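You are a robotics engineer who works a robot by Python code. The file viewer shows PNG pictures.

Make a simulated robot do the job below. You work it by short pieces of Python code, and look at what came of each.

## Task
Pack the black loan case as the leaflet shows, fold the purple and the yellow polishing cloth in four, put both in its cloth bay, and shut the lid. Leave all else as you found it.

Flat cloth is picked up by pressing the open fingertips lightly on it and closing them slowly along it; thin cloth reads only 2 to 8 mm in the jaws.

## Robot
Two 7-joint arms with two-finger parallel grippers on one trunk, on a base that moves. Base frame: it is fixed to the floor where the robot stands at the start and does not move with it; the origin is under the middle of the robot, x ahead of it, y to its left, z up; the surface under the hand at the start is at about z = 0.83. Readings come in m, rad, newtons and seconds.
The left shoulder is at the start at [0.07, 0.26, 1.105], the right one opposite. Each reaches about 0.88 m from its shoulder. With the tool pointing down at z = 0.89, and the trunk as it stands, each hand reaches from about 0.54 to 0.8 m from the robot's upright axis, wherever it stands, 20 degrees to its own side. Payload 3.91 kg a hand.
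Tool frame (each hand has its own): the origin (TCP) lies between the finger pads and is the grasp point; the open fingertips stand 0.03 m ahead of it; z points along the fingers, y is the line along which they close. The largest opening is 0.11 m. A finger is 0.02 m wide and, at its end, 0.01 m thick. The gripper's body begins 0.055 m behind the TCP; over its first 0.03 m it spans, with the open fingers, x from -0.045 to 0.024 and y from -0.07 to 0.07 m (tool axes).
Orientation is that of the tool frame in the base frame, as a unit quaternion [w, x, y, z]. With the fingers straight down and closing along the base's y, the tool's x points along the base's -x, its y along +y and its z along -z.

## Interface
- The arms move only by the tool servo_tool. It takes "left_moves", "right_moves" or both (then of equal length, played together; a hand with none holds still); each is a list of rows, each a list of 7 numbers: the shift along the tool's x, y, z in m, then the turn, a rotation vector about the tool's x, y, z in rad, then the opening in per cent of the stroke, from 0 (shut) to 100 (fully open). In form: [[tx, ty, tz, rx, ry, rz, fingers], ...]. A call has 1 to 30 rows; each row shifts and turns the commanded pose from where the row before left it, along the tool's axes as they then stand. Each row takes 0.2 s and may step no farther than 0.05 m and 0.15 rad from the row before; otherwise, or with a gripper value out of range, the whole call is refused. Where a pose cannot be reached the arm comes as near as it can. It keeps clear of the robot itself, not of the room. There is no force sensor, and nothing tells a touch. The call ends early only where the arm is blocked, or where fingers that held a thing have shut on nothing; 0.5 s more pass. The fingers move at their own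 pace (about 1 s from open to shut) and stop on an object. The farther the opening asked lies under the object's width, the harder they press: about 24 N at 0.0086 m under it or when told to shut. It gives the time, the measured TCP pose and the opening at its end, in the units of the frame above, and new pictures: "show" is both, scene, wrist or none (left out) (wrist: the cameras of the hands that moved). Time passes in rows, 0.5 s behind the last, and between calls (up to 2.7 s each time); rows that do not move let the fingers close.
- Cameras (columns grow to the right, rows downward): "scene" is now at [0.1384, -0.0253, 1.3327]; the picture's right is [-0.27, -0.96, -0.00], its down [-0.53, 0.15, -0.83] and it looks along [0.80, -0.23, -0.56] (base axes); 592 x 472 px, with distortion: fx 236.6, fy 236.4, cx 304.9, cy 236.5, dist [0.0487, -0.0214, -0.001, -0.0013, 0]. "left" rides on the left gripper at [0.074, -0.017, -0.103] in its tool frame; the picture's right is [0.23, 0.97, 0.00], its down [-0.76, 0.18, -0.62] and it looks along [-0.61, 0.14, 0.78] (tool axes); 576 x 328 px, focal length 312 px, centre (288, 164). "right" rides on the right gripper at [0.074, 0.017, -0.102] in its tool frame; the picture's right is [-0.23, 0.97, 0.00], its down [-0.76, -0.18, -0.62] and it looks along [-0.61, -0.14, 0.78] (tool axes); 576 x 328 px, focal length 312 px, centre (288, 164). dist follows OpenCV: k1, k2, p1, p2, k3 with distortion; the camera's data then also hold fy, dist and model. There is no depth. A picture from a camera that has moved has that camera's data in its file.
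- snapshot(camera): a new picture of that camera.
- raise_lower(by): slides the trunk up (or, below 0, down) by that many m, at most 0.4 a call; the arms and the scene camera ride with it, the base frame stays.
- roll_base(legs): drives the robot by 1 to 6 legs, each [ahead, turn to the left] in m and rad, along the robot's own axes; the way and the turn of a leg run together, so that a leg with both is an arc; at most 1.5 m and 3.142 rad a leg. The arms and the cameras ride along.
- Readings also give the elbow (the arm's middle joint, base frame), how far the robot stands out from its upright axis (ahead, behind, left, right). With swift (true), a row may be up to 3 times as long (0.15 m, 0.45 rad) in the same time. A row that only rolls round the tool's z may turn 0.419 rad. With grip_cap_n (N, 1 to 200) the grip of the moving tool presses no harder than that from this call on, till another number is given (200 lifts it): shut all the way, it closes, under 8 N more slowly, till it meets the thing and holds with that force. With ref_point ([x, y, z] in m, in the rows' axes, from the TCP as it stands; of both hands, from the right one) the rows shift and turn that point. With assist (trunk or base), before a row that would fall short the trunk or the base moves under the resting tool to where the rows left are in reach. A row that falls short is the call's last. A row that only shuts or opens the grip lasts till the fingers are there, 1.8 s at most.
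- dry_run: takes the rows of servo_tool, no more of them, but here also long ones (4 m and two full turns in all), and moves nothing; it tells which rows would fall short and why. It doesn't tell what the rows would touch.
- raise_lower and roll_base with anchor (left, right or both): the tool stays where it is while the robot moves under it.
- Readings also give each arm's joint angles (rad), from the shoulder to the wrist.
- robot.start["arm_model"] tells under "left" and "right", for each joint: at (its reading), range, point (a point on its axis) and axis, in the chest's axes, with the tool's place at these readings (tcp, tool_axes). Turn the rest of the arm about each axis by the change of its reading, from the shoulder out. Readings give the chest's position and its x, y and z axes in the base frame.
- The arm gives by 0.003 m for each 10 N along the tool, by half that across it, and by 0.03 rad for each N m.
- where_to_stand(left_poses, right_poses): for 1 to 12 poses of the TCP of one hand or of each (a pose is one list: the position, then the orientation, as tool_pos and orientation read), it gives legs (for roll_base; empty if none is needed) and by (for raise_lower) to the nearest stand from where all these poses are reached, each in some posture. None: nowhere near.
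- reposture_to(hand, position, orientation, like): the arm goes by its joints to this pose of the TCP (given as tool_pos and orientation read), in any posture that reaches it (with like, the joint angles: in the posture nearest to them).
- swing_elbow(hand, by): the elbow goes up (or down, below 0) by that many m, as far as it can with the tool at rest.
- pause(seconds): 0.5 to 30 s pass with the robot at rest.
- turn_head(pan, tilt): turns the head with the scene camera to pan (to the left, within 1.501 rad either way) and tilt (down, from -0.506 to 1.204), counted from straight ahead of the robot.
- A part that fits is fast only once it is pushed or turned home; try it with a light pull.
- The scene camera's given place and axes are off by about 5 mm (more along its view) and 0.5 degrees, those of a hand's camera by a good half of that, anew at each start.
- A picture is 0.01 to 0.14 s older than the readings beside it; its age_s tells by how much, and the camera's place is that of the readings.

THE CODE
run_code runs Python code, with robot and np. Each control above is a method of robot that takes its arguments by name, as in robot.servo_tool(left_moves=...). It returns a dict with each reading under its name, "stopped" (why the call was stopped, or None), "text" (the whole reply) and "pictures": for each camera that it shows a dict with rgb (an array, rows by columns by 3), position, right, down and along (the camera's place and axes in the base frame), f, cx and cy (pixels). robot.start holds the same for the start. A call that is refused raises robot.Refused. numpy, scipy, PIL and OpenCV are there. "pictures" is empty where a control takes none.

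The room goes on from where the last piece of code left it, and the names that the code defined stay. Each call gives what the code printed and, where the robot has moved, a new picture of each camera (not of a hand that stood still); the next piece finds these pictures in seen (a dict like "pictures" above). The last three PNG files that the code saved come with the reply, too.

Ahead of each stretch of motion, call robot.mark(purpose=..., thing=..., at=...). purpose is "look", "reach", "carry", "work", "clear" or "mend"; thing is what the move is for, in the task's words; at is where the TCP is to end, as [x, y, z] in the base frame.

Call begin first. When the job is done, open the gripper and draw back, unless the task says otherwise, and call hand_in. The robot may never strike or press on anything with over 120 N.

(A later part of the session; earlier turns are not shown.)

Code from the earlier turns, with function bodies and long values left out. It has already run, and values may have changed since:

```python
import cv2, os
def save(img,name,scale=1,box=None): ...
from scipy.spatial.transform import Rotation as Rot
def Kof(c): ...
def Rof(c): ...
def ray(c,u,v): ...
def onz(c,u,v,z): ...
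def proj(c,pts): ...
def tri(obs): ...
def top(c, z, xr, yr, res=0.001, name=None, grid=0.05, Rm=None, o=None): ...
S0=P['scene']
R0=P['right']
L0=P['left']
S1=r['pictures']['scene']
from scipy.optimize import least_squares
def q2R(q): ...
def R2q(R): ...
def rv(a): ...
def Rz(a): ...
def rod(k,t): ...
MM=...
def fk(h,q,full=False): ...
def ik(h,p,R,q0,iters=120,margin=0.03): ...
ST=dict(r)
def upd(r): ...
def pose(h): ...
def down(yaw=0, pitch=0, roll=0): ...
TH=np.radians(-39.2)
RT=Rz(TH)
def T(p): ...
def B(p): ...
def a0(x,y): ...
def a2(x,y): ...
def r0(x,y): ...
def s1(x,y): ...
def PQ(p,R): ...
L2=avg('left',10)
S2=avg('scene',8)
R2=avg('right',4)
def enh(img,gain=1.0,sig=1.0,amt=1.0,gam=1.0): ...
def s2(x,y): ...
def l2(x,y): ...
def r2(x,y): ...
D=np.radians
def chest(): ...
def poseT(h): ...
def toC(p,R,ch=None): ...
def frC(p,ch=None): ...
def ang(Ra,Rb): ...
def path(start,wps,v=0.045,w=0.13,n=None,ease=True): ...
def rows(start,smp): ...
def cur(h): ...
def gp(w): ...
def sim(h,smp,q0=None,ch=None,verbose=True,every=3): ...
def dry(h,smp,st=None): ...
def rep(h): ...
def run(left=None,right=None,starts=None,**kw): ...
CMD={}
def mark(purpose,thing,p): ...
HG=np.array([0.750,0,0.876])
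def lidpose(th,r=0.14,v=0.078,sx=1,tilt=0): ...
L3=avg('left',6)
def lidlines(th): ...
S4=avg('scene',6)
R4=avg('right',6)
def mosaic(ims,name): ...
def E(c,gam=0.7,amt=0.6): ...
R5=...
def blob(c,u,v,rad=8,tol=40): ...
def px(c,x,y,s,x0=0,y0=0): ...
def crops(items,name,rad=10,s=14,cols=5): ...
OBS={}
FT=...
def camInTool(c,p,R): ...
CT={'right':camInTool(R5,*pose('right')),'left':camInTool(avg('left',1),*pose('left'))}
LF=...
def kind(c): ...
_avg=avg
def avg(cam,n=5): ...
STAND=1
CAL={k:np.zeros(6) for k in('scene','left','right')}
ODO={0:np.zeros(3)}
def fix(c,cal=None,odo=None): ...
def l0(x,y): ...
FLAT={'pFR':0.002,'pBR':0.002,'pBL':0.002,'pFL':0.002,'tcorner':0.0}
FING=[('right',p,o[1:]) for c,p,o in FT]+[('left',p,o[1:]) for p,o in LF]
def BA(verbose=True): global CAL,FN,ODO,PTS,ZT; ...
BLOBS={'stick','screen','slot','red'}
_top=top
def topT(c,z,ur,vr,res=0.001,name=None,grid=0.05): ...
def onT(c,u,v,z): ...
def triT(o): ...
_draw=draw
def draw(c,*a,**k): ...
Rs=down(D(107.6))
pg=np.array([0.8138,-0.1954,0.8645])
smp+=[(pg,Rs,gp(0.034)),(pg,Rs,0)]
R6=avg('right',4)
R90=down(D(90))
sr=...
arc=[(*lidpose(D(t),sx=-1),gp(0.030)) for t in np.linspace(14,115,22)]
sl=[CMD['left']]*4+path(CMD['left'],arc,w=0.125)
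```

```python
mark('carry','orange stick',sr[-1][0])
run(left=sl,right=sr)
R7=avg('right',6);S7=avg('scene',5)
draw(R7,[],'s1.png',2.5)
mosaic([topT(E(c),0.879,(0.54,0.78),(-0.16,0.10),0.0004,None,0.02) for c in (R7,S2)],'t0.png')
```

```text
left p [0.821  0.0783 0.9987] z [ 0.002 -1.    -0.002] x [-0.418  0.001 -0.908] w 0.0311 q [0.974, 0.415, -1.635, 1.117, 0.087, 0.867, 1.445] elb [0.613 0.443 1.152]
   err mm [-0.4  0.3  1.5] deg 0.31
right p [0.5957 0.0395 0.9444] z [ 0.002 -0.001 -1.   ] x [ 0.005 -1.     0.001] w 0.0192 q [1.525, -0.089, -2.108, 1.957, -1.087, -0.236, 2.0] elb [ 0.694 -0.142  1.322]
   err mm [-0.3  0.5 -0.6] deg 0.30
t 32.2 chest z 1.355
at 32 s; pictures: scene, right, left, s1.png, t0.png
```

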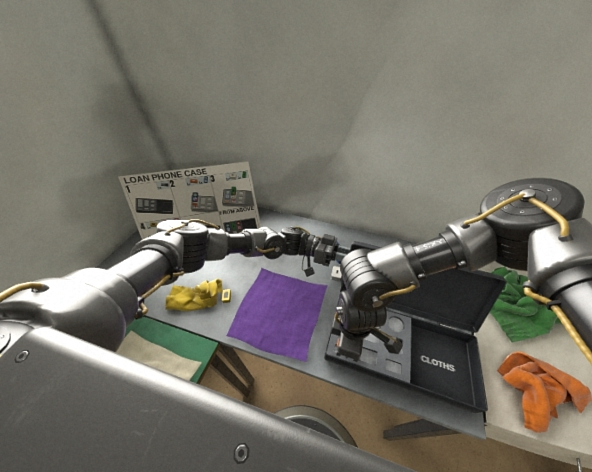

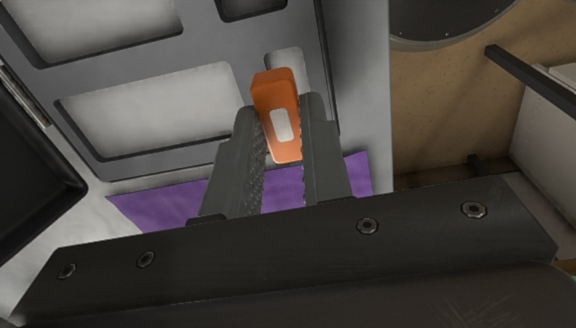

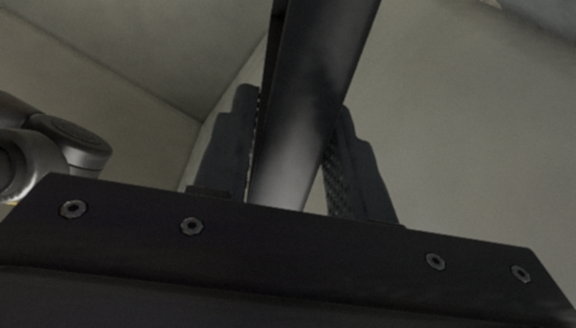

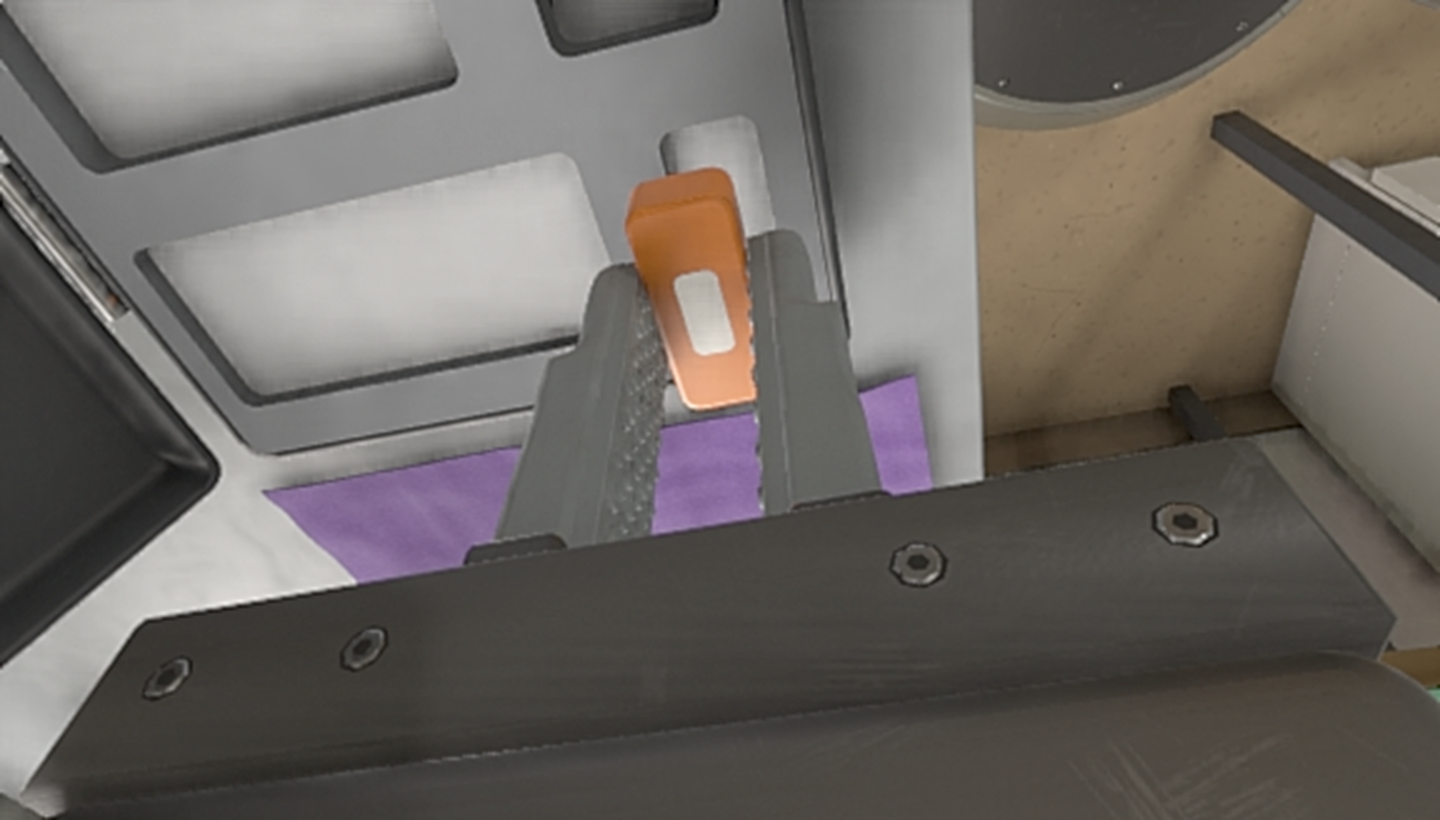

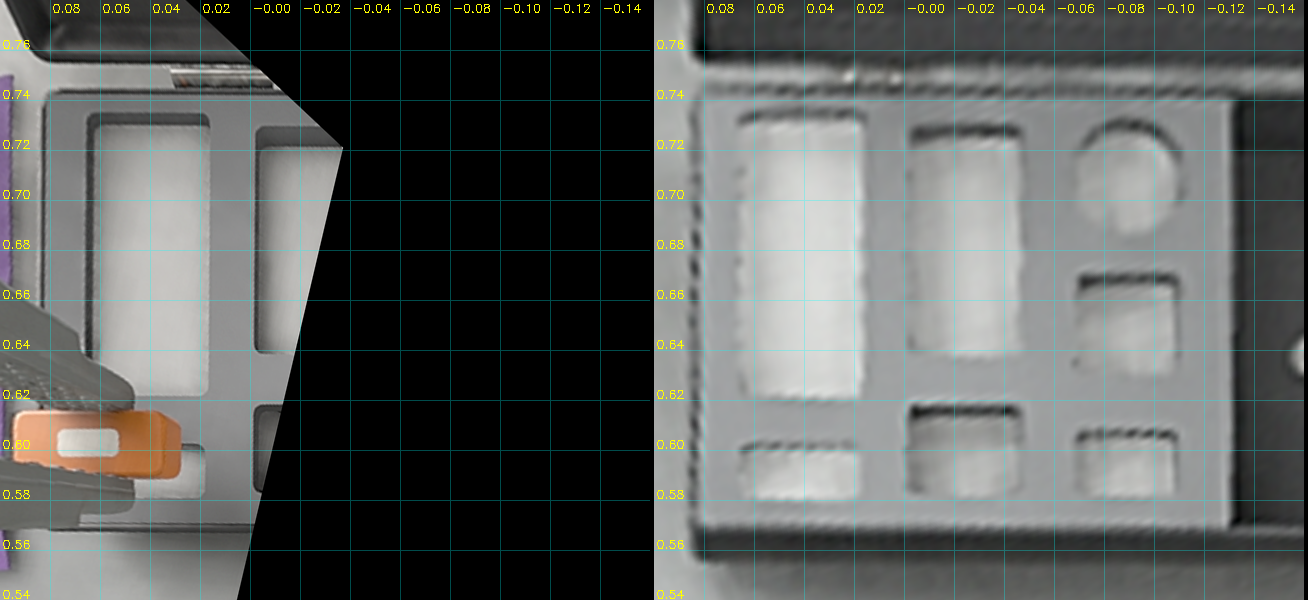

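```python
OBS['pBR'].append(px(R7,261,492,2.5)); OBS['pFR'].append(px(R7,915,375,2.5))
BA(False)
def prof(c,z,p0,p1,half=0.006,n=15):
    """mean grey profile across the segment p0-p1 (table u,v); offsets in mm to the left of its direction"""
    p0=np.array(p0);p1=np.array(p1);d=(p1-p0)/np.linalg.norm(p1-p0);nr=np.array([-d[1],d[0]]);off=np.arange(-half,half+1e-9,0.0001)
    pts=np.array([[*(a+o*nr),z] for a in np.linspace(p0,p1,n) for o in off]);uv=proj(fix(c),pts@RT.T).astype(np.float32)
    im=cv2.remap(c['rgb'].astype(np.float32),uv[:,0].reshape(n,-1),uv[:,1].reshape(n,-1),cv2.INTER_CUBIC)
    return off,im.mean(0)
def edges(c,z,p0,p1,half=0.006,thr=0.6):
    off,pr=prof(c,z,p0,p1,half); from scipy.ndimage import gaussian_filter1d as gf
    g=gf(pr,3,axis=0,order=1); m=np.linalg.norm(g,axis=1)/3**.5
    return [(off[i],round(float(np.sign(g[i].sum())*m[i]),1)) for i in range(2,len(m)-2) if m[i]>m[i-1] and m[i]>=m[i+1] and m[i]>thr]
def eu(c,z,u,v0,v1,**k): return [(round(u-o,4),-s) for o,s in edges(c,z,(u,v0),(u,v1),**k)]   # edges at constant u (v0<v1)
def ev(c,z,v,u0,u1,**k): return [(round(v+o,4),s) for o,s in edges(c,z,(u0,v),(u1,v),**k)]
np.set_printoptions(legacy='1.25')
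for z in (0.877,0.880):
  print('z',z)
  for n,c in (('R7',R7),('S2',S2),('R0',R0),('S0',S0)):
    print(n,'phone L',ev(c,z,0.065,0.66,0.72),'R',ev(c,z,0.017,0.66,0.72),'far',eu(c,z,0.735,0.025,0.055),'near',eu(c,z,0.622,0.022,0.04))
    print('    stick L',ev(c,z,0.065,0.586,0.597),'R',ev(c,z,0.018,0.586,0.597),'far',eu(c,z,0.602,0.021,0.027),'near',eu(c,z,0.581,0.023,0.04))
# stick in the tool frame
ct=fix(CT['right']); ct=dict(ct,rgb=R7['rgb'])
b=blob(*px(R7,704,312,2.5),25,40); print('label in tool',onz(ct,b[1],b[2],0.8652-0.8422))
im=_top(ct,0.023,(-0.035,0.035),(-0.03,0.03),0.0001,None,0.005)
mosaic([im,topT(E(R7),0.879,(0.57,0.64),(0.0,0.07),0.0001,None,0.005)],'t0.png')
```

```text
ZT 0.8314 +- 0.0016 fing [-0.0003  0.0011  0.0004] odo {0: array([ 0.0005,  0.0001, -0.0013]), -1: None} cost 18.041742548267667 142
scene [-1.9  0.2 -1.8] [ 0.09  0.06 -0.27]
left [-2.1  1.6  1. ] [-0.06  0.26  0.12]
right [ 3.1 -0.3 -5.2] [-0.06 -0.08  0.31]
z 0.877
R7 phone L [(0.0603, -0.8), (0.0639, -4.2), (0.0671, 4.6)] R [(0.0169, 3.3)] far [(0.737, 2.9), (0.7319, -4.5)] near [(0.6224, 3.8)]
    stick L [] R [(0.0186, 2.4)] far [(0.603, 5.6), (0.6019, -1.4), (0.5997, -2.5)] near [(0.5843, 0.8), (0.581, 3.2)]
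S2 phone L [(0.0657, -0.6)] R [(0.0167, 1.5)] far [(0.7381, 0.9), (0.7327, -1.9)] near [(0.6218, 1.8)]
    stick L [] R [(0.0179, 0.9)] far [(0.6047, 0.7), (0.6003, -1.6)] near [(0.5808, 1.4)]
R0 phone L [(0.0597, -0.9), (0.0648, -2.4), (0.0665, 2.3)] R [(0.016, 3.0)] far [(0.7368, 3.4), (0.7335, -4.6)] near [(0.6228, 3.4)]
    stick L [(0.0615, -1.2), (0.0647, -2.0), (0.0662, 2.7)] R [(0.0129, 0.6), (0.0148, 0.7), (0.0178, 1.9)] far [(0.6037, 5.4), (0.6022, -4.9), (0.5988, -1.3)] near [(0.5817, 5.2), (0.5786, 1.7), (0.5767, 1.7)]
S0 phone L [] R [(0.0169, 1.5)] far [(0.7384, 0.7), (0.7306, -1.8)] near [(0.624, 1.5)]
    stick L [] R [(0.0175, 1.2)] far [(0.6051, 1.9), (0.5995, -3.4)] near [(0.5825, 1.1)]
z 0.88
R7 phone L [(0.0621, -4.1), (0.0653, 4.7)] R [(0.016, 3.3)] far [(0.7407, -1.0), (0.7342, 2.9), (0.7294, -3.5)] near [(0.6216, 3.8)]
    stick L [] R [(0.0177, 2.3)] far [(0.6026, 5.7), (0.6015, -1.6), (0.5993, -2.7)] near [(0.5842, 0.8), (0.5809, 3.2)]
S2 phone L [(0.0657, -0.6)] R [(0.0171, 1.5)] far [(0.7404, -1.1), (0.7364, 0.9), (0.7312, -1.9)] near [(0.6207, 1.8)]
    stick L [] R [(0.0182, 0.9)] far [(0.6037, 0.7), (0.5993, -1.6)] near [(0.5799, 1.4)]
R0 phone L [(0.0596, -0.8), (0.0644, -2.4), (0.066, 2.3)] R [(0.016, 2.9)] far [(0.7347, 3.4), (0.7314, -4.6)] near [(0.6218, 3.5)]
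    stick L [(0.0612, -1.2), (0.0643, -2.0), (0.0657, 2.8)] R [(0.0135, 0.7), (0.0179, 1.9)] far [(0.6029, 5.4), (0.6013, -4.9), (0.598, -1.3)] near [(0.5811, 5.2), (0.578, 1.7), (0.5761, 1.7)]
S0 phone L [] R [(0.0173, 1.5)] far [(0.7345, 0.7), (0.7295, -1.0)] near [(0.6207, 1.5)]
    stick L [] R [(0.0172, 0.7), (0.0214, 0.6)] far [(0.6018, 1.9), (0.5967, -3.3)] near [(0.5796, 1.1)]
label in tool [ 0.0011 -0.0004  0.023 ]
at 32 s; pictures: t0.png
```

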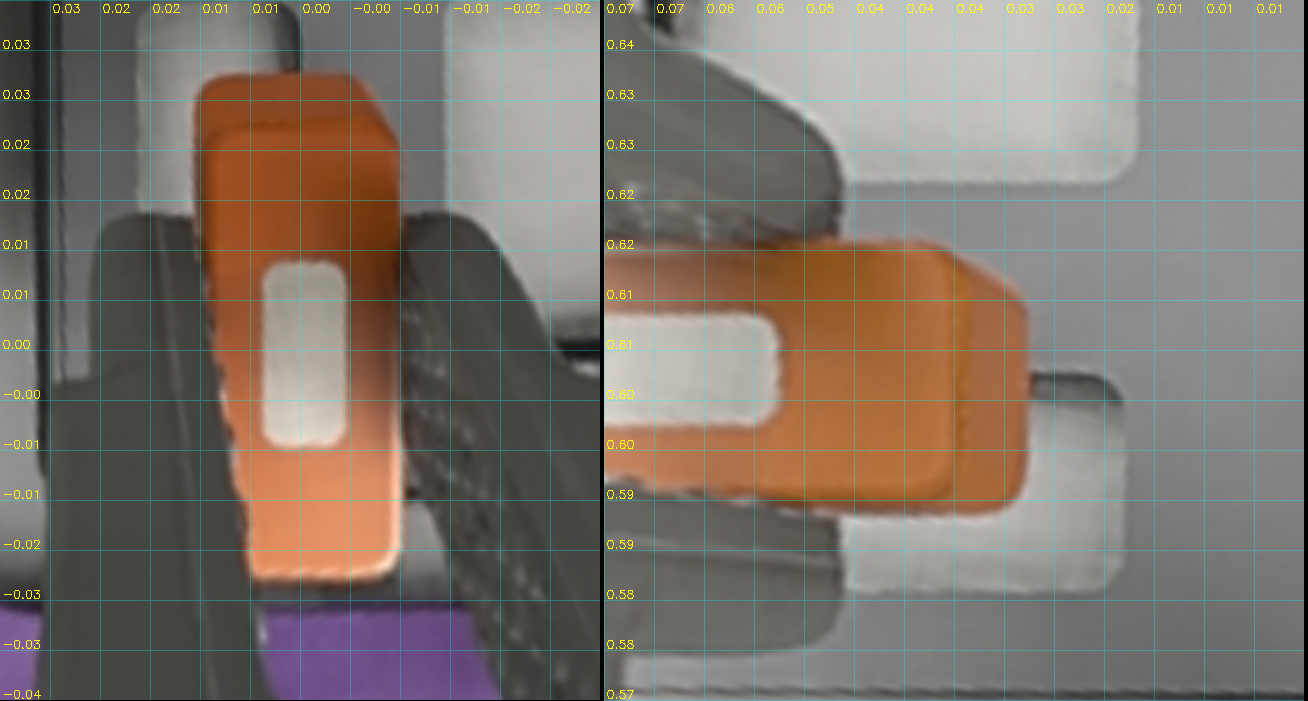

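```python
for c in (R6,R7):
    p,R=c['tool']; d=camInTool(c,B(p),RT@R); print(d['position'],d['along'],d['right'])
ZF=0.8795
pp=np.array([0.5913,0.0417,0.919])
mark('carry','orange stick',pp-[0,0,0.009])
run(right=path(cur('right'),[(pp,R90,0,0.02)]))
R8=avg('right',5)
p,R=R8['tool']; d=camInTool(R8,B(p),RT@R); print(d['position'],d['along'],d['right'])
def rect(cu,cv,lu,lv,z,yaw=0):
    Q=Rz(yaw); return [np.array([cu,cv,z])+Q@np.array([a*lu/2,b*lv/2,0]) for a,b in((1,1),(1,-1),(-1,-1),(-1,1),(1,1))]
draw(R8,[rect(0.5918,0.0417,0.0217,0.0477,ZF)],'s1.png',7,(210,30,360,180))
topT(E(R8),ZF,(0.56,0.63),(0.0,0.08),0.0001,'t0.png',0.005);
```

```text
[ 0.0732  0.0167 -0.1018] [-0.6063 -0.1404  0.7828] [-0.2273  0.9738 -0.0015]
[ 0.0732  0.0168 -0.102 ] [-0.6066 -0.1417  0.7822] [-0.2283  0.9737 -0.0007]
right p [0.5909 0.0415 0.9188] z [-0.001 -0.002 -1.   ] x [-0.004 -1.     0.002] w 0.0192 q [1.466, -0.101, -2.138, 1.908, -1.072, -0.276, 1.976] elb [ 0.69  -0.137  1.299]
   err mm [-0.4 -0.2 -0.2] deg 0.26
t 33.2 chest z 1.355
[ 0.0731  0.0171 -0.1019] [-0.6064 -0.1431  0.7822] [-0.2278  0.9737  0.0015]
at 33 s; pictures: scene, right, s1.png, t0.png
```

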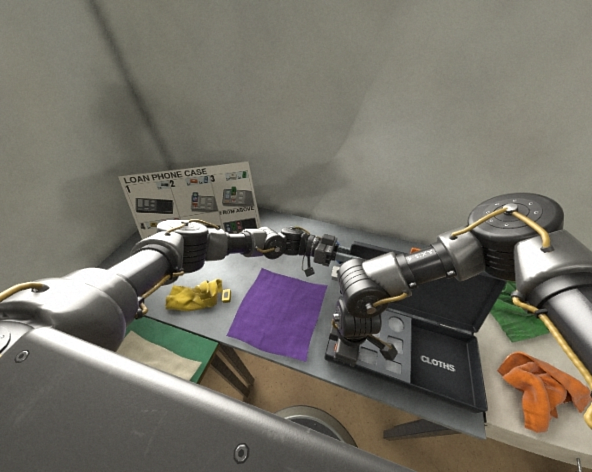

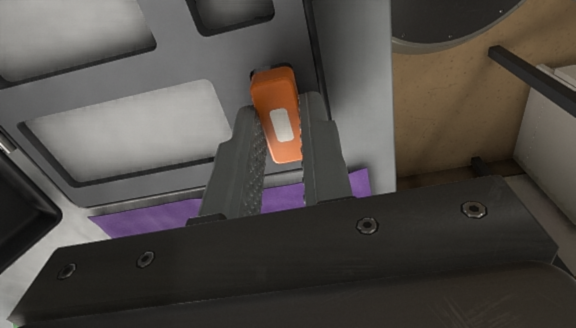

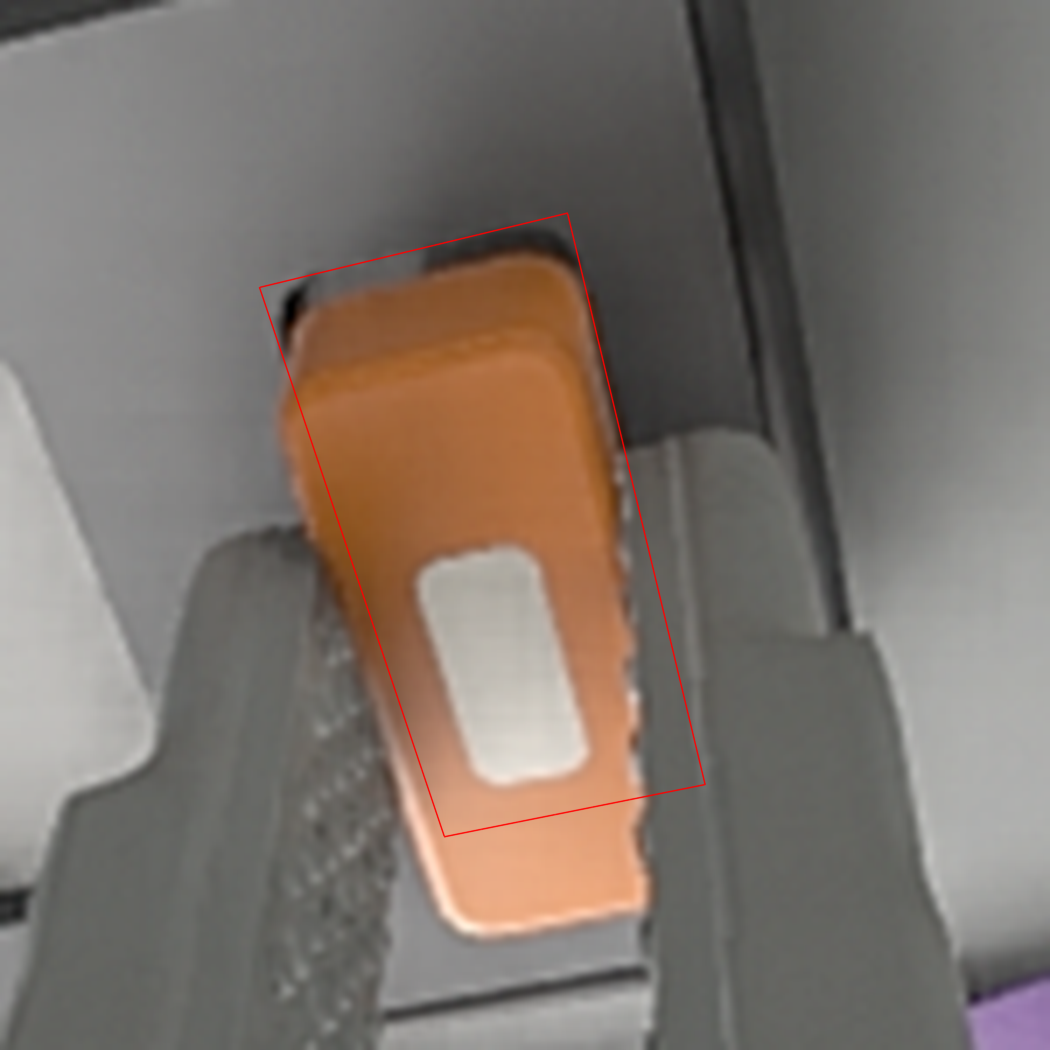

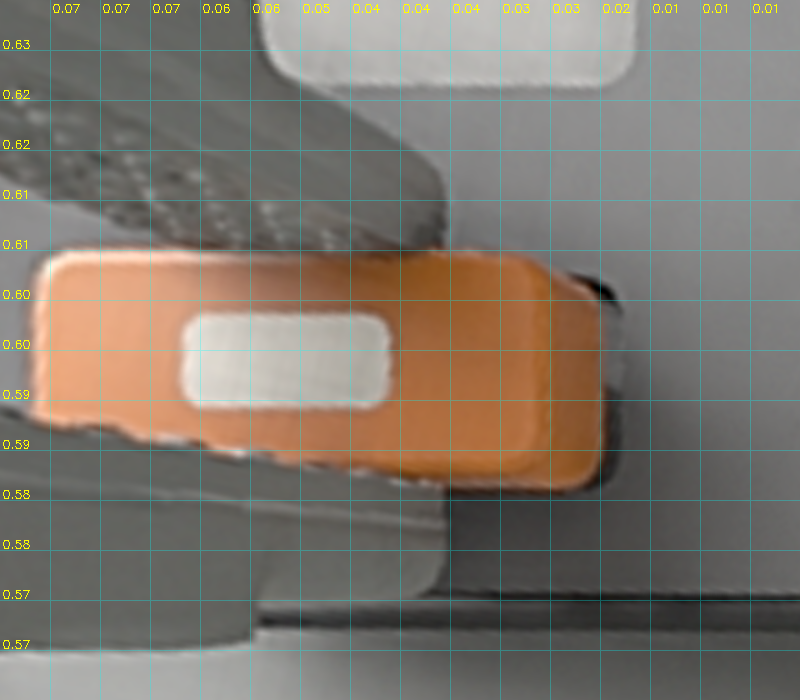

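```python
p,R=poseT('right'); d=np.array([0.0005,0.0004,0])
p1=p+d+[0,0,-0.002]; p2=p+d+[0,0,-0.0088]
run(right=[(p1,R,0),((p1+p2)/2,R,0),(p2,R,0),(p2,R,0)])
R9=avg('right',3)
draw(R9,[],'s1.png',7,(210,30,360,180))
```

```text
right p [0.5922 0.0416 0.9107] z [ 0.002 -0.001 -1.   ] x [-0.004 -1.     0.001] w 0.0192 q [1.449, -0.101, -2.149, 1.885, -1.065, -0.284, 1.958] elb [ 0.689 -0.138  1.292]
   err mm [ 0.7 -0.3  0.7] deg 0.16
t 34.2 chest z 1.355
at 34 s; pictures: scene, right, s1.png
```

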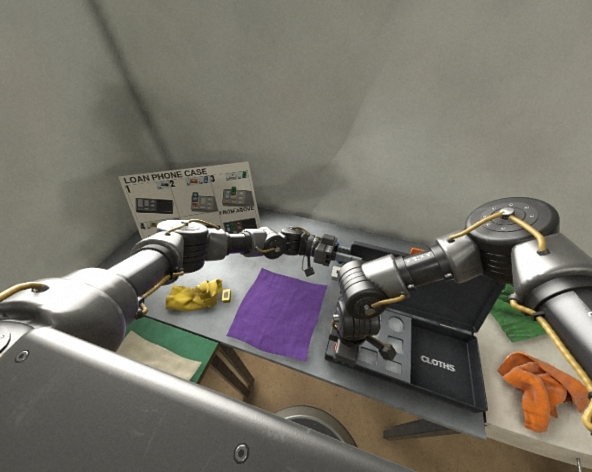

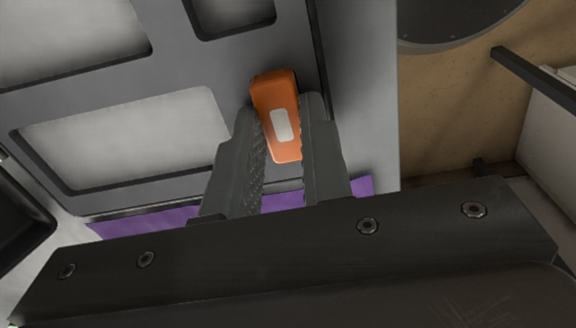

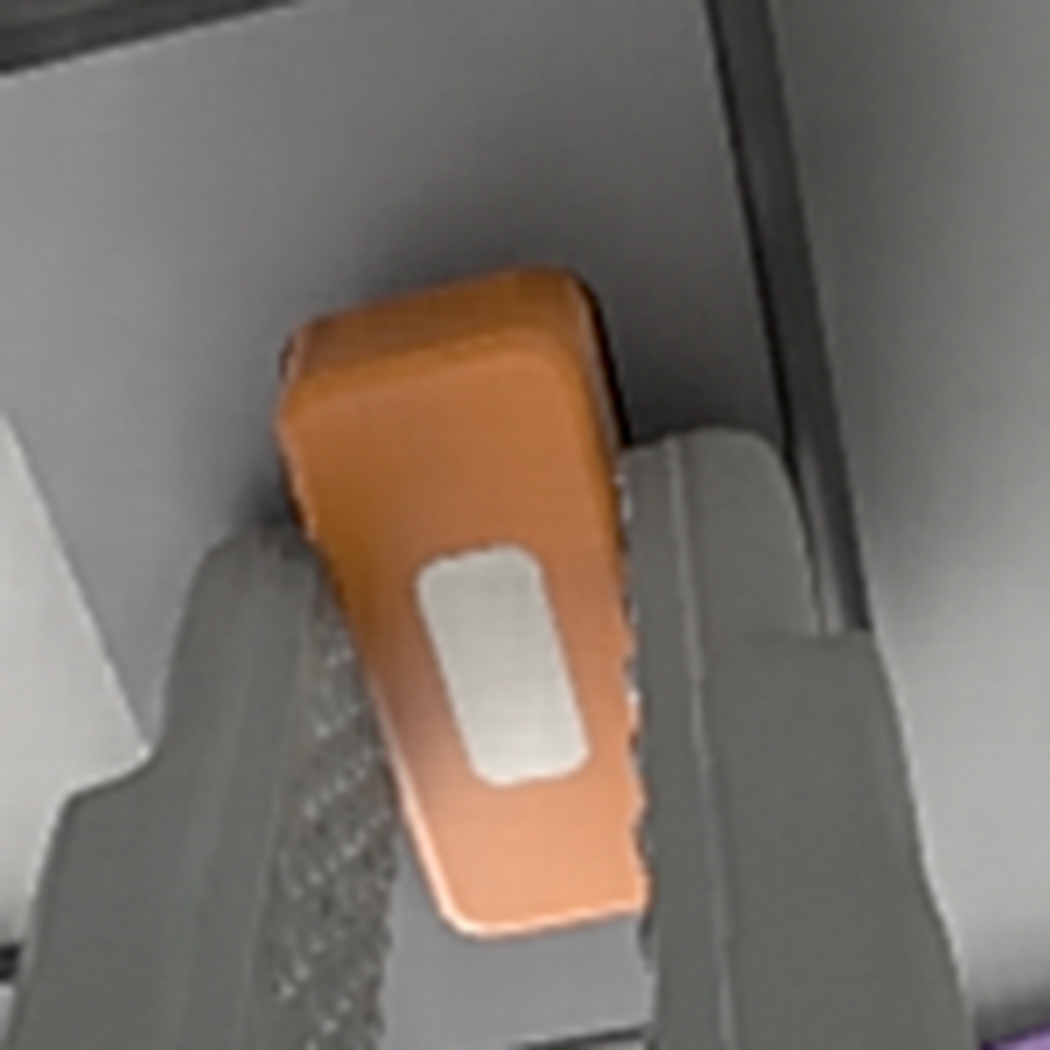

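```python
def vchest(u,v,hd,z): return B([u,v,z]),Rz(TH+hd)
def allsol(h,p,R,ch):
    """solutions over J3 (upper-arm roll): list of (q, margin)"""
    pc,Rc=toC(p,R,ch); m=MM[h]; out=[]
    for j3 in np.arange(0.6,-2.55,-0.3):
        best=None
        for q0 in ([0.7-0.35*j3,0.3,j3,1.3,0.3*j3,-1.2-0.45*j3,0],):
            q=np.array(q0,float); free=[0,1,3,4,5,6]
            for it in range(60):
                pp,RR,pts,axs=fk(h,q,True); e=np.r_[pc-pp,0.3*Rot.from_matrix(Rc@RR.T).as_rotvec()]
                if np.linalg.norm(e)<5e-4: break
                J=np.r_[np.cross(axs,pp-pts).T,0.3*axs.T][:,free]; dq=J.T@np.linalg.solve(J@J.T+2e-4*np.eye(6),e); dq*=min(1,0.4/np.abs(dq).max()); q[free]+=dq; q[3]=max(q[3],0.15)
            if np.linalg.norm(e)<1e-3:
                q=(q+np.pi)%(2*np.pi)-np.pi; best=(q,np.minimum(q-m['rng'][:,0],m['rng'][:,1]-q))
        out.append(best)
    return out
def solstr(h,p,R,ch):
    return ' '.join('  .  ' if s is None else ('%5.2f'%s[1].min() if s[1].min()>0 else ' (J%d)'%(s[1].argmin()+1)) for s in allsol(h,np.array(p),R,ch))
ch=vchest(0.25,0.0575,D(-20),1.355)
print(' '*24,' '.join('%5.1f'%j for j in np.arange(0.6,-2.55,-0.3)))
for n,p,y,pt in [('phone',(0.948,0.131,0.866),43.5,0),('phone hi',(0.92,0.2,1.0),43.5,0),('phone pk',(0.678,0.041,0.91),0,0),('pk hi',(0.678,0.041,0.97),0,0),('green',(0.98,0.293,0.87),58,0),('green pk',(0.684,-0.024,0.91),0,0),
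   ('charger',(0.85,0.125,0.865),-90,35),('charger pk',(0.583,-0.024,0.91),0,35),('yellow',(0.65,0.44,0.865),25,0),('yellow pk',(0.594,-0.09,0.91),90,0),('pink',(0.6,0.76,0.865),60,0),('pink pk',(0.65,-0.09,0.91),0,0),('red',(0.88,0.377,0.865),0,0)]:
    for fl in (0,-180):
        print('%-12s %6.0f    '%(n,y+fl),solstr('left',p,down(D(y+fl),D(pt)),ch))
```

```text
0.6   0.3   0.0  -0.3  -0.6  -0.9  -1.2  -1.5  -1.8  -2.1  -2.4
phone            44       .    0.30  0.39   .     .     .    0.21  0.15  (J7)  (J7)  0.17
phone          -136       .     .    0.43  0.27  0.22  0.20  0.21  0.25  0.34  0.47  0.17
phone hi         44      (J6)  (J6)  (J6)  (J6)  (J6)  (J6)  (J5)  (J7)  0.05  0.16  0.17
phone hi       -136      (J6)   .    (J5)  (J5)  (J5)  (J5)  (J5)  (J5)  0.17  0.36  0.17
phone pk          0      (J2)  (J6)  (J6)  (J6)  (J6)  (J6)  (J5)  (J5)  0.13  0.23  0.17
phone pk       -180      (J2)  (J5)  (J5)  (J5)  (J5)  (J5)  (J5)  (J5)  0.13  0.40  0.17
pk hi             0      (J6)  (J6)  (J6)  (J6)  (J6)  (J6)  (J5)  (J5)  0.09  0.35  0.17
pk hi          -180      (J6)  (J5)  (J5)  (J5)  (J5)  (J5)  (J5)  (J5)  0.09  0.38  0.17
green            58       .    0.56   .     .     .     .     .     .    0.04  (J7)  0.17
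green          -122       .    0.50  0.40  0.32  0.23   .     .    0.17  0.35  0.47  0.17
green pk          0      (J6)  (J6)  (J6)  (J6)  (J6)  (J6)  (J5)  (J5)  0.12  0.23  0.17
green pk       -180      (J6)  (J5)  (J5)  (J5)  (J5)  (J5)  (J5)  (J5)  0.15  0.42  0.17
charger         -90      0.18  (J5)  (J5)  0.11  0.28  0.45  0.62  0.80  0.77  0.47  0.17
charger        -270       .    (J5)  (J5)  (J5)  (J5)  (J5)  (J5)  (J5)  (J5)  (J5)  0.07
charger pk        0      (J5)  (J5)  (J5)  (J5)  (J6)  (J6)  (J6)  0.00  (J6)  (J5)  (J5)
charger pk     -180      (J6)  (J5)  (J5)  (J5)  (J5)  (J5)  (J5)  0.00  0.28  0.47  0.17
yellow           25      0.06  0.00  (J6)  (J5)  (J5)  (J5)  (J5)  0.25  0.23  0.22  0.17
yellow         -155      0.06  (J5)  0.08  0.33  0.47  0.51  0.51  0.50  0.50  0.47  0.17
yellow pk        90      (J6)  (J2)  (J2)  (J5)  (J5)  (J5)  (J5)  (J5)  0.07  0.25  0.09
yellow pk       -90      (J6)  (J2)  (J2)  (J6)  (J5)  (J5)  (J5)  (J5)  0.07  0.25  0.09
pink             60       .     .     .     .     .     .     .    0.07  0.08  0.09  0.11
pink           -120       .    (J1)   .    (J1)  0.19  0.53  0.85  0.97  0.77  0.47  0.17
pink pk           0      (J6)  (J6)  (J6)  (J6)  0.03  (J6)  (J5)  (J5)  0.13  0.31  0.17
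pink pk        -180      (J6)  (J2)  (J5)  (J5)  (J5)  (J5)  (J5)  (J5)  0.13  0.31  0.17
red               0      0.22  0.21  (J5)  (J5)  0.01  0.12  0.23  0.35  0.47  0.47  0.17
red            -180      (J7)  (J5)  (J5)  (J5)  0.01  0.12  0.23  0.35  0.47  0.47  0.17
at 34 s; pictures: none, as the robot has not moved
```

```python
im=np.ascontiguousarray(L2['rgb'][::-1,::-1]).astype(np.float32)
def z(im,box,s,gain=3.0):
    a=np.clip(enh(im,1,1.2,1.5).astype(float)[box[1]:box[3],box[0]:box[2]]*gain,0,255).astype(np.uint8)
    return cv2.resize(a,None,fx=s,fy=s,interpolation=cv2.INTER_CUBIC)
mosaic([z(im,(25,100,65,140),16),z(im,(40,175,80,215),16)],'s1.png')
mosaic([z(S0['rgb'],(270,150,300,180),20),z(S4['rgb'],(222,168,252,198),20)],'s0.png')
```

```text
at 34 s; pictures: s1.png, s0.png
```

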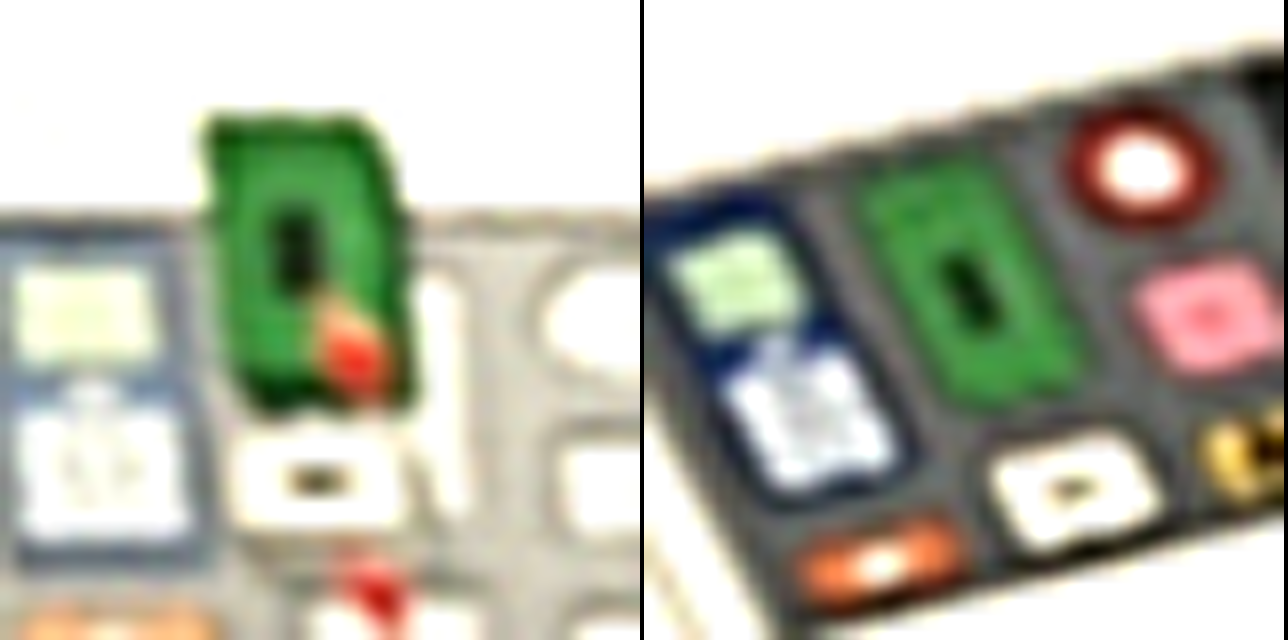

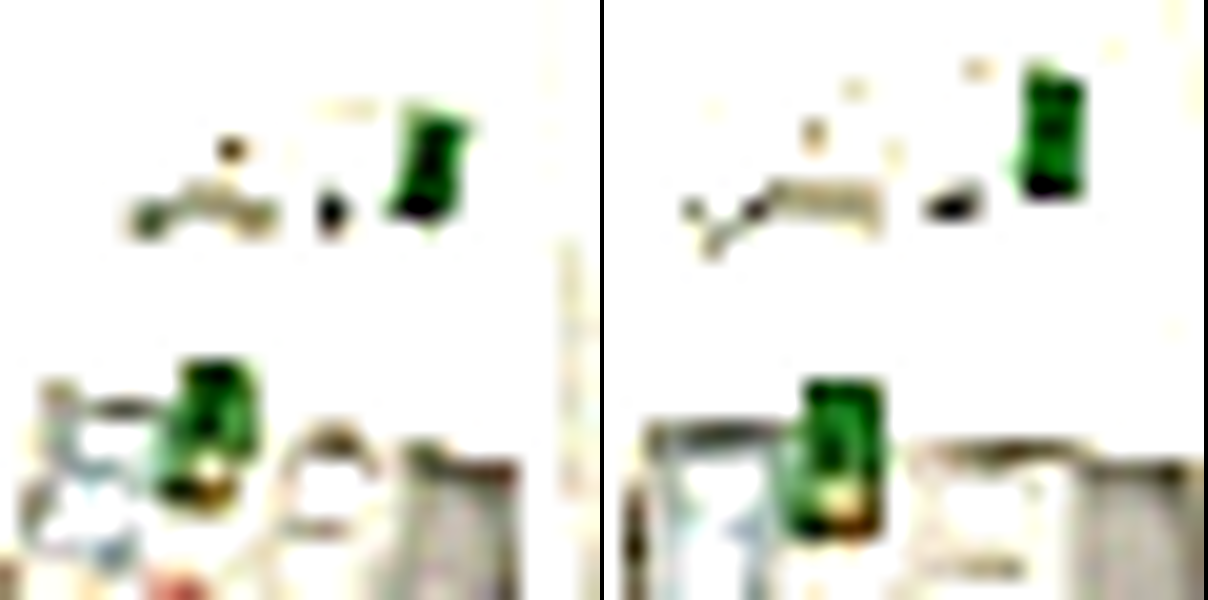

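```python
for n,o in dict(TR=[(S0,296,147),px(S2,621,404,2.5)],BR=[(S0,301,220),px(S2,656,597,2.5)]).items(): print(n,triT(o))
p,R=poseT('right')
sr=[(p,R,gp(0.028))]*3+path((p,R,gp(0.028)),[(p+[0,0,0.06],R,gp(0.028),0.035),(np.array([0.58,-0.1,1.02]),R90,50),(np.array([0.58,-0.33,1.03]),R90,50)])
pl,Rl=poseT('left')
Rph=down(D(-136.5))
sl=[(pl,Rl,gp(0.05))]*2+path((pl,Rl,gp(0.05)),[(pl+[0,0.075,0],Rl,gp(0.055)),(np.array([0.83,0.40,1.01]),down(D(-116.5)),gp(0.07))])
sim('left',sl,every=4)
t=dry('right',sr),dry('left',sl);print(t,len(sr),len(sl))
```

```text
TR (array([1.05  , 0.5084, 1.0944]), [array([-0.1, -0. ]), array([0.1, 0. ])])
BR (array([0.9267, 0.4344, 0.8298]), [array([-0.5, -0.2]), array([0.6, 0.1])])
0 [0.821 0.078 0.999] [ 0.97  0.41 -1.63  1.11  0.09  0.87  1.45] e0.000 elb [0.61 0.44 1.15]
4 [0.821 0.167 0.999] [ 1.05  0.57 -1.71  1.14  0.05  0.99  1.41] e0.000 elb [0.61 0.5  1.18]
8 [0.824 0.236 1.002] [ 1.42  0.6  -2.13  1.21 -0.14  0.95  1.17] e0.000 elb [0.64 0.51 1.29]
12 [0.827 0.306 1.006] [ 1.71  0.52 -2.49  1.31 -0.31  0.8   0.93] e0.000 elb [0.66 0.49 1.38]
16 [0.829 0.375 1.009] [ 1.83  0.48 -2.54  1.43 -0.66  0.47  0.62] e0.000 elb [0.66 0.48 1.42]
18 [0.83 0.4  1.01] [ 1.85  0.48 -2.54  1.48 -0.76  0.31  0.54] e0.000 elb [0.66 0.48 1.42]
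('every row is in reach', 'every row is in reach') 15 19
at 34 s; pictures: scene
```

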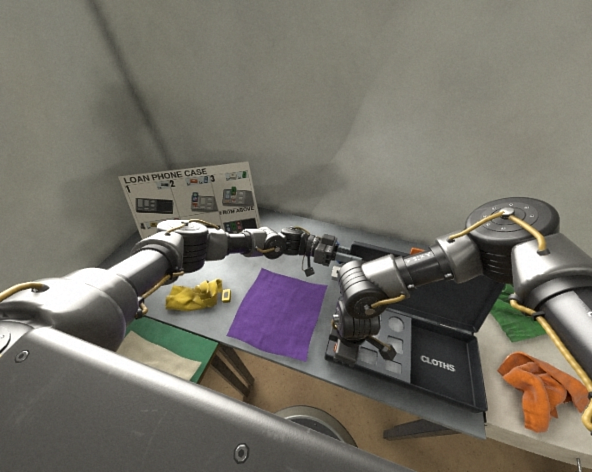

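```python
sl=[(pl,Rl,gp(0.05))]*2+path((pl,Rl,gp(0.05)),[(pl+[0,0.075,0],Rl,gp(0.055)),(np.array([0.835,0.41,1.01]),down(D(-116.5)),gp(0.07))])
mark('clear','orange stick and lid',sr[-1][0])
run(left=sl,right=sr)
S9=avg('scene',4);L9=avg('left',4)
draw(S9,[],'s0.png',6,(290,230,520,430),gam=0.6)
```

```text
left p [0.8356 0.4095 1.0101] z [ 0.003  0.    -1.   ] x [0.447 0.894 0.002] w 0.0699 q [1.754, 0.559, -2.311, 1.403, -0.956, 0.251, 0.398] elb [0.649 0.5   1.397]
   err mm [ 0.6 -0.5  0.1] deg 0.17
right p [ 0.5803 -0.3301  1.0294] z [-0.004  0.002 -1.   ] x [ 0.004 -1.    -0.002] w 0.0548 q [1.847, 1.115, -2.255, 2.388, -1.178, -0.222, 1.185] elb [ 0.507 -0.532  1.389]
   err mm [ 0.3 -0.1 -0.6] deg 0.32
t 39.1 chest z 1.3564
at 39 s; pictures: scene, right, left, s0.png
```

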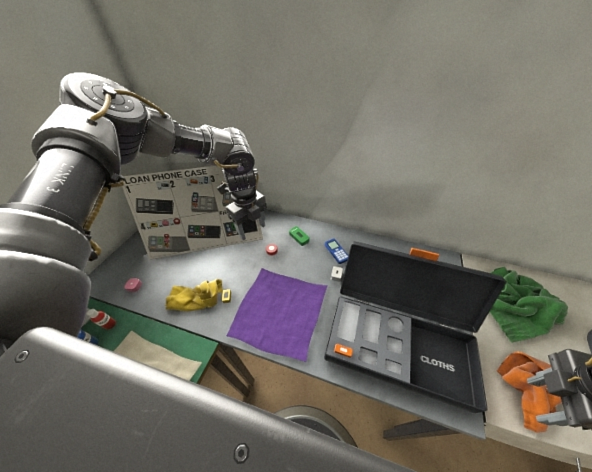

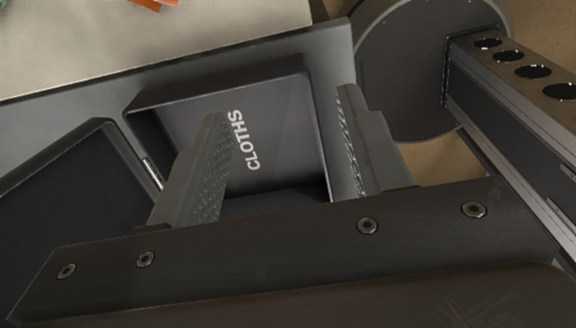

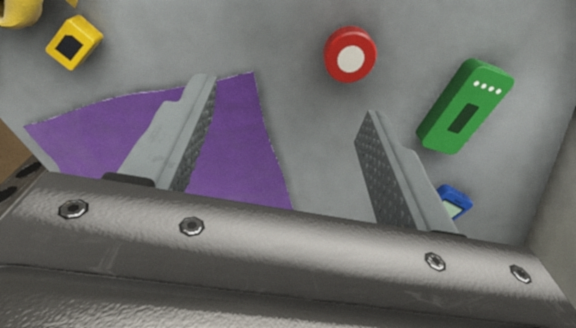

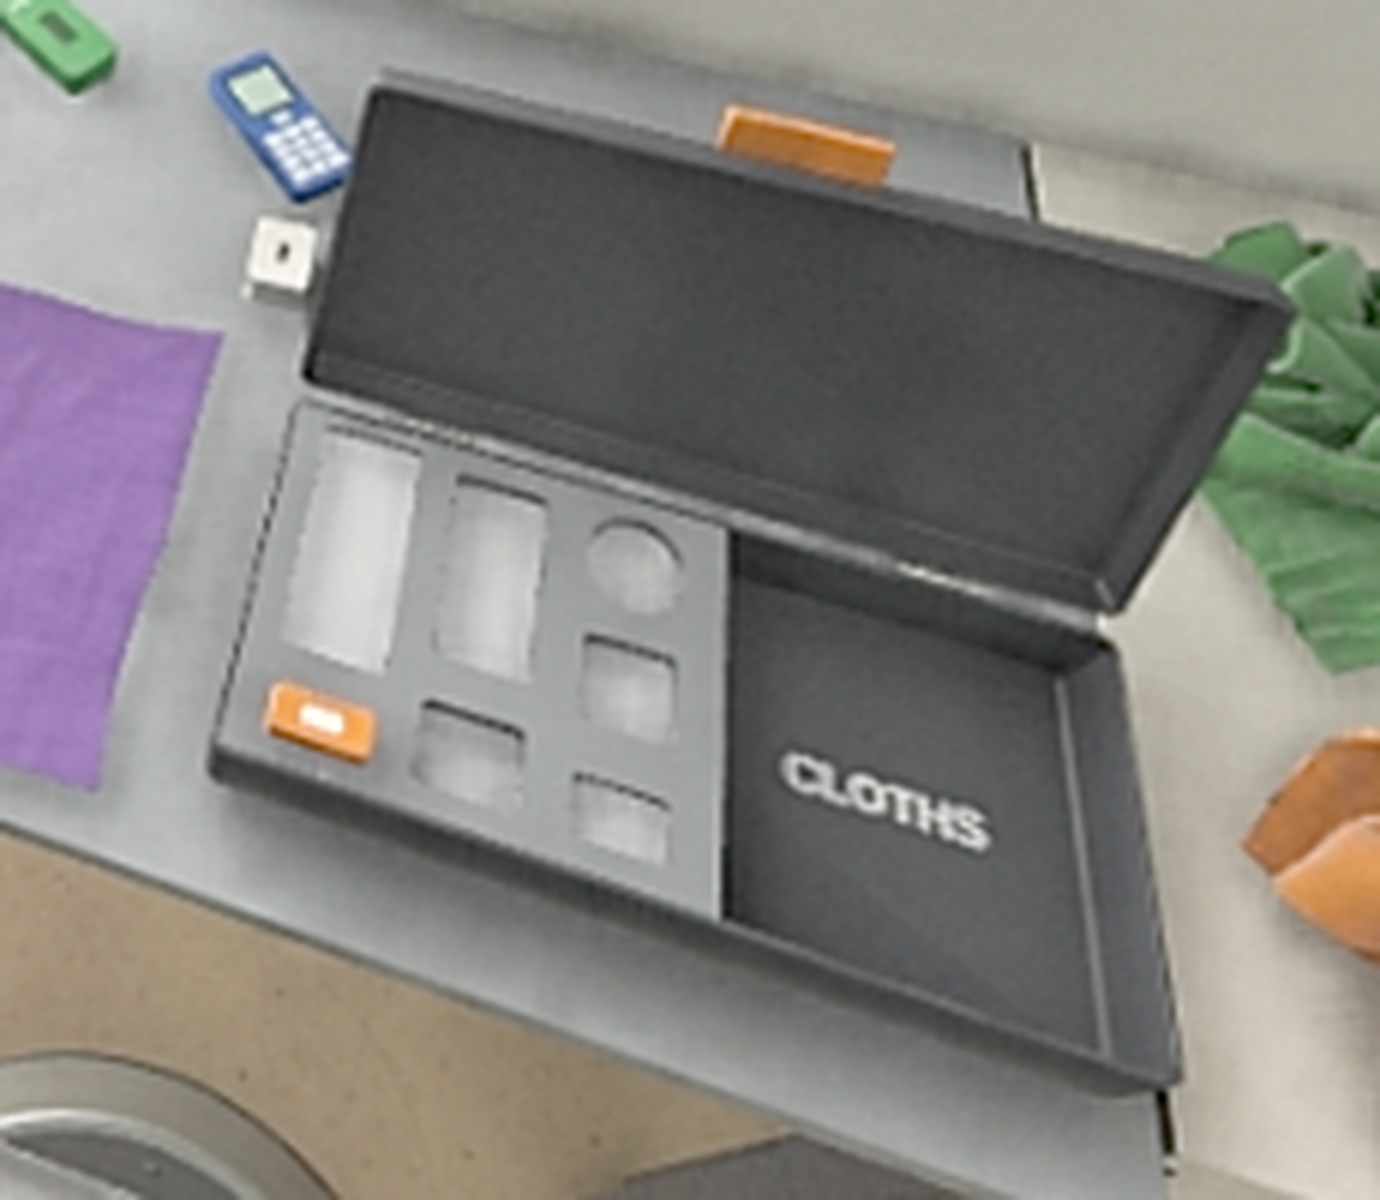

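```python
R9b=avg('right',4)
mark('reach','blue phone',[0.92,0.19,1.01])
r=upd(robot.roll_base(legs=[[0,-0.35]])); print(r['stopped'],ST['robot x, y, heading']); STAND=2
rep('left');rep('right')
L10=avg('left',6);S10=avg('scene',4)
draw(L10,[],'s1.png',2.5)
mosaic([topT(E(c),0.845,(0.80,1.03),(0.05,0.25),0.0004,None,0.02) for c in (L10,L2,S10)],'t0.png')
```

```text
None [0.2282, -0.1151, -1.031]
left p [0.9209 0.1859 1.0102] z [ 0.003 -0.    -1.   ] x [0.727 0.686 0.002] w 0.0699 q [1.754, 0.559, -2.309, 1.403, -0.956, 0.251, 0.398] elb [0.777 0.335 1.397]
right p [ 0.4263 -0.421   1.0292] z [-0.005  0.003 -1.   ] x [-0.341 -0.94  -0.002] w 0.0548 q [1.845, 1.117, -2.253, 2.388, -1.18, -0.22, 1.187] elb [ 0.288 -0.584  1.389]
at 41 s; pictures: scene, right, left, s1.png, t0.png
```

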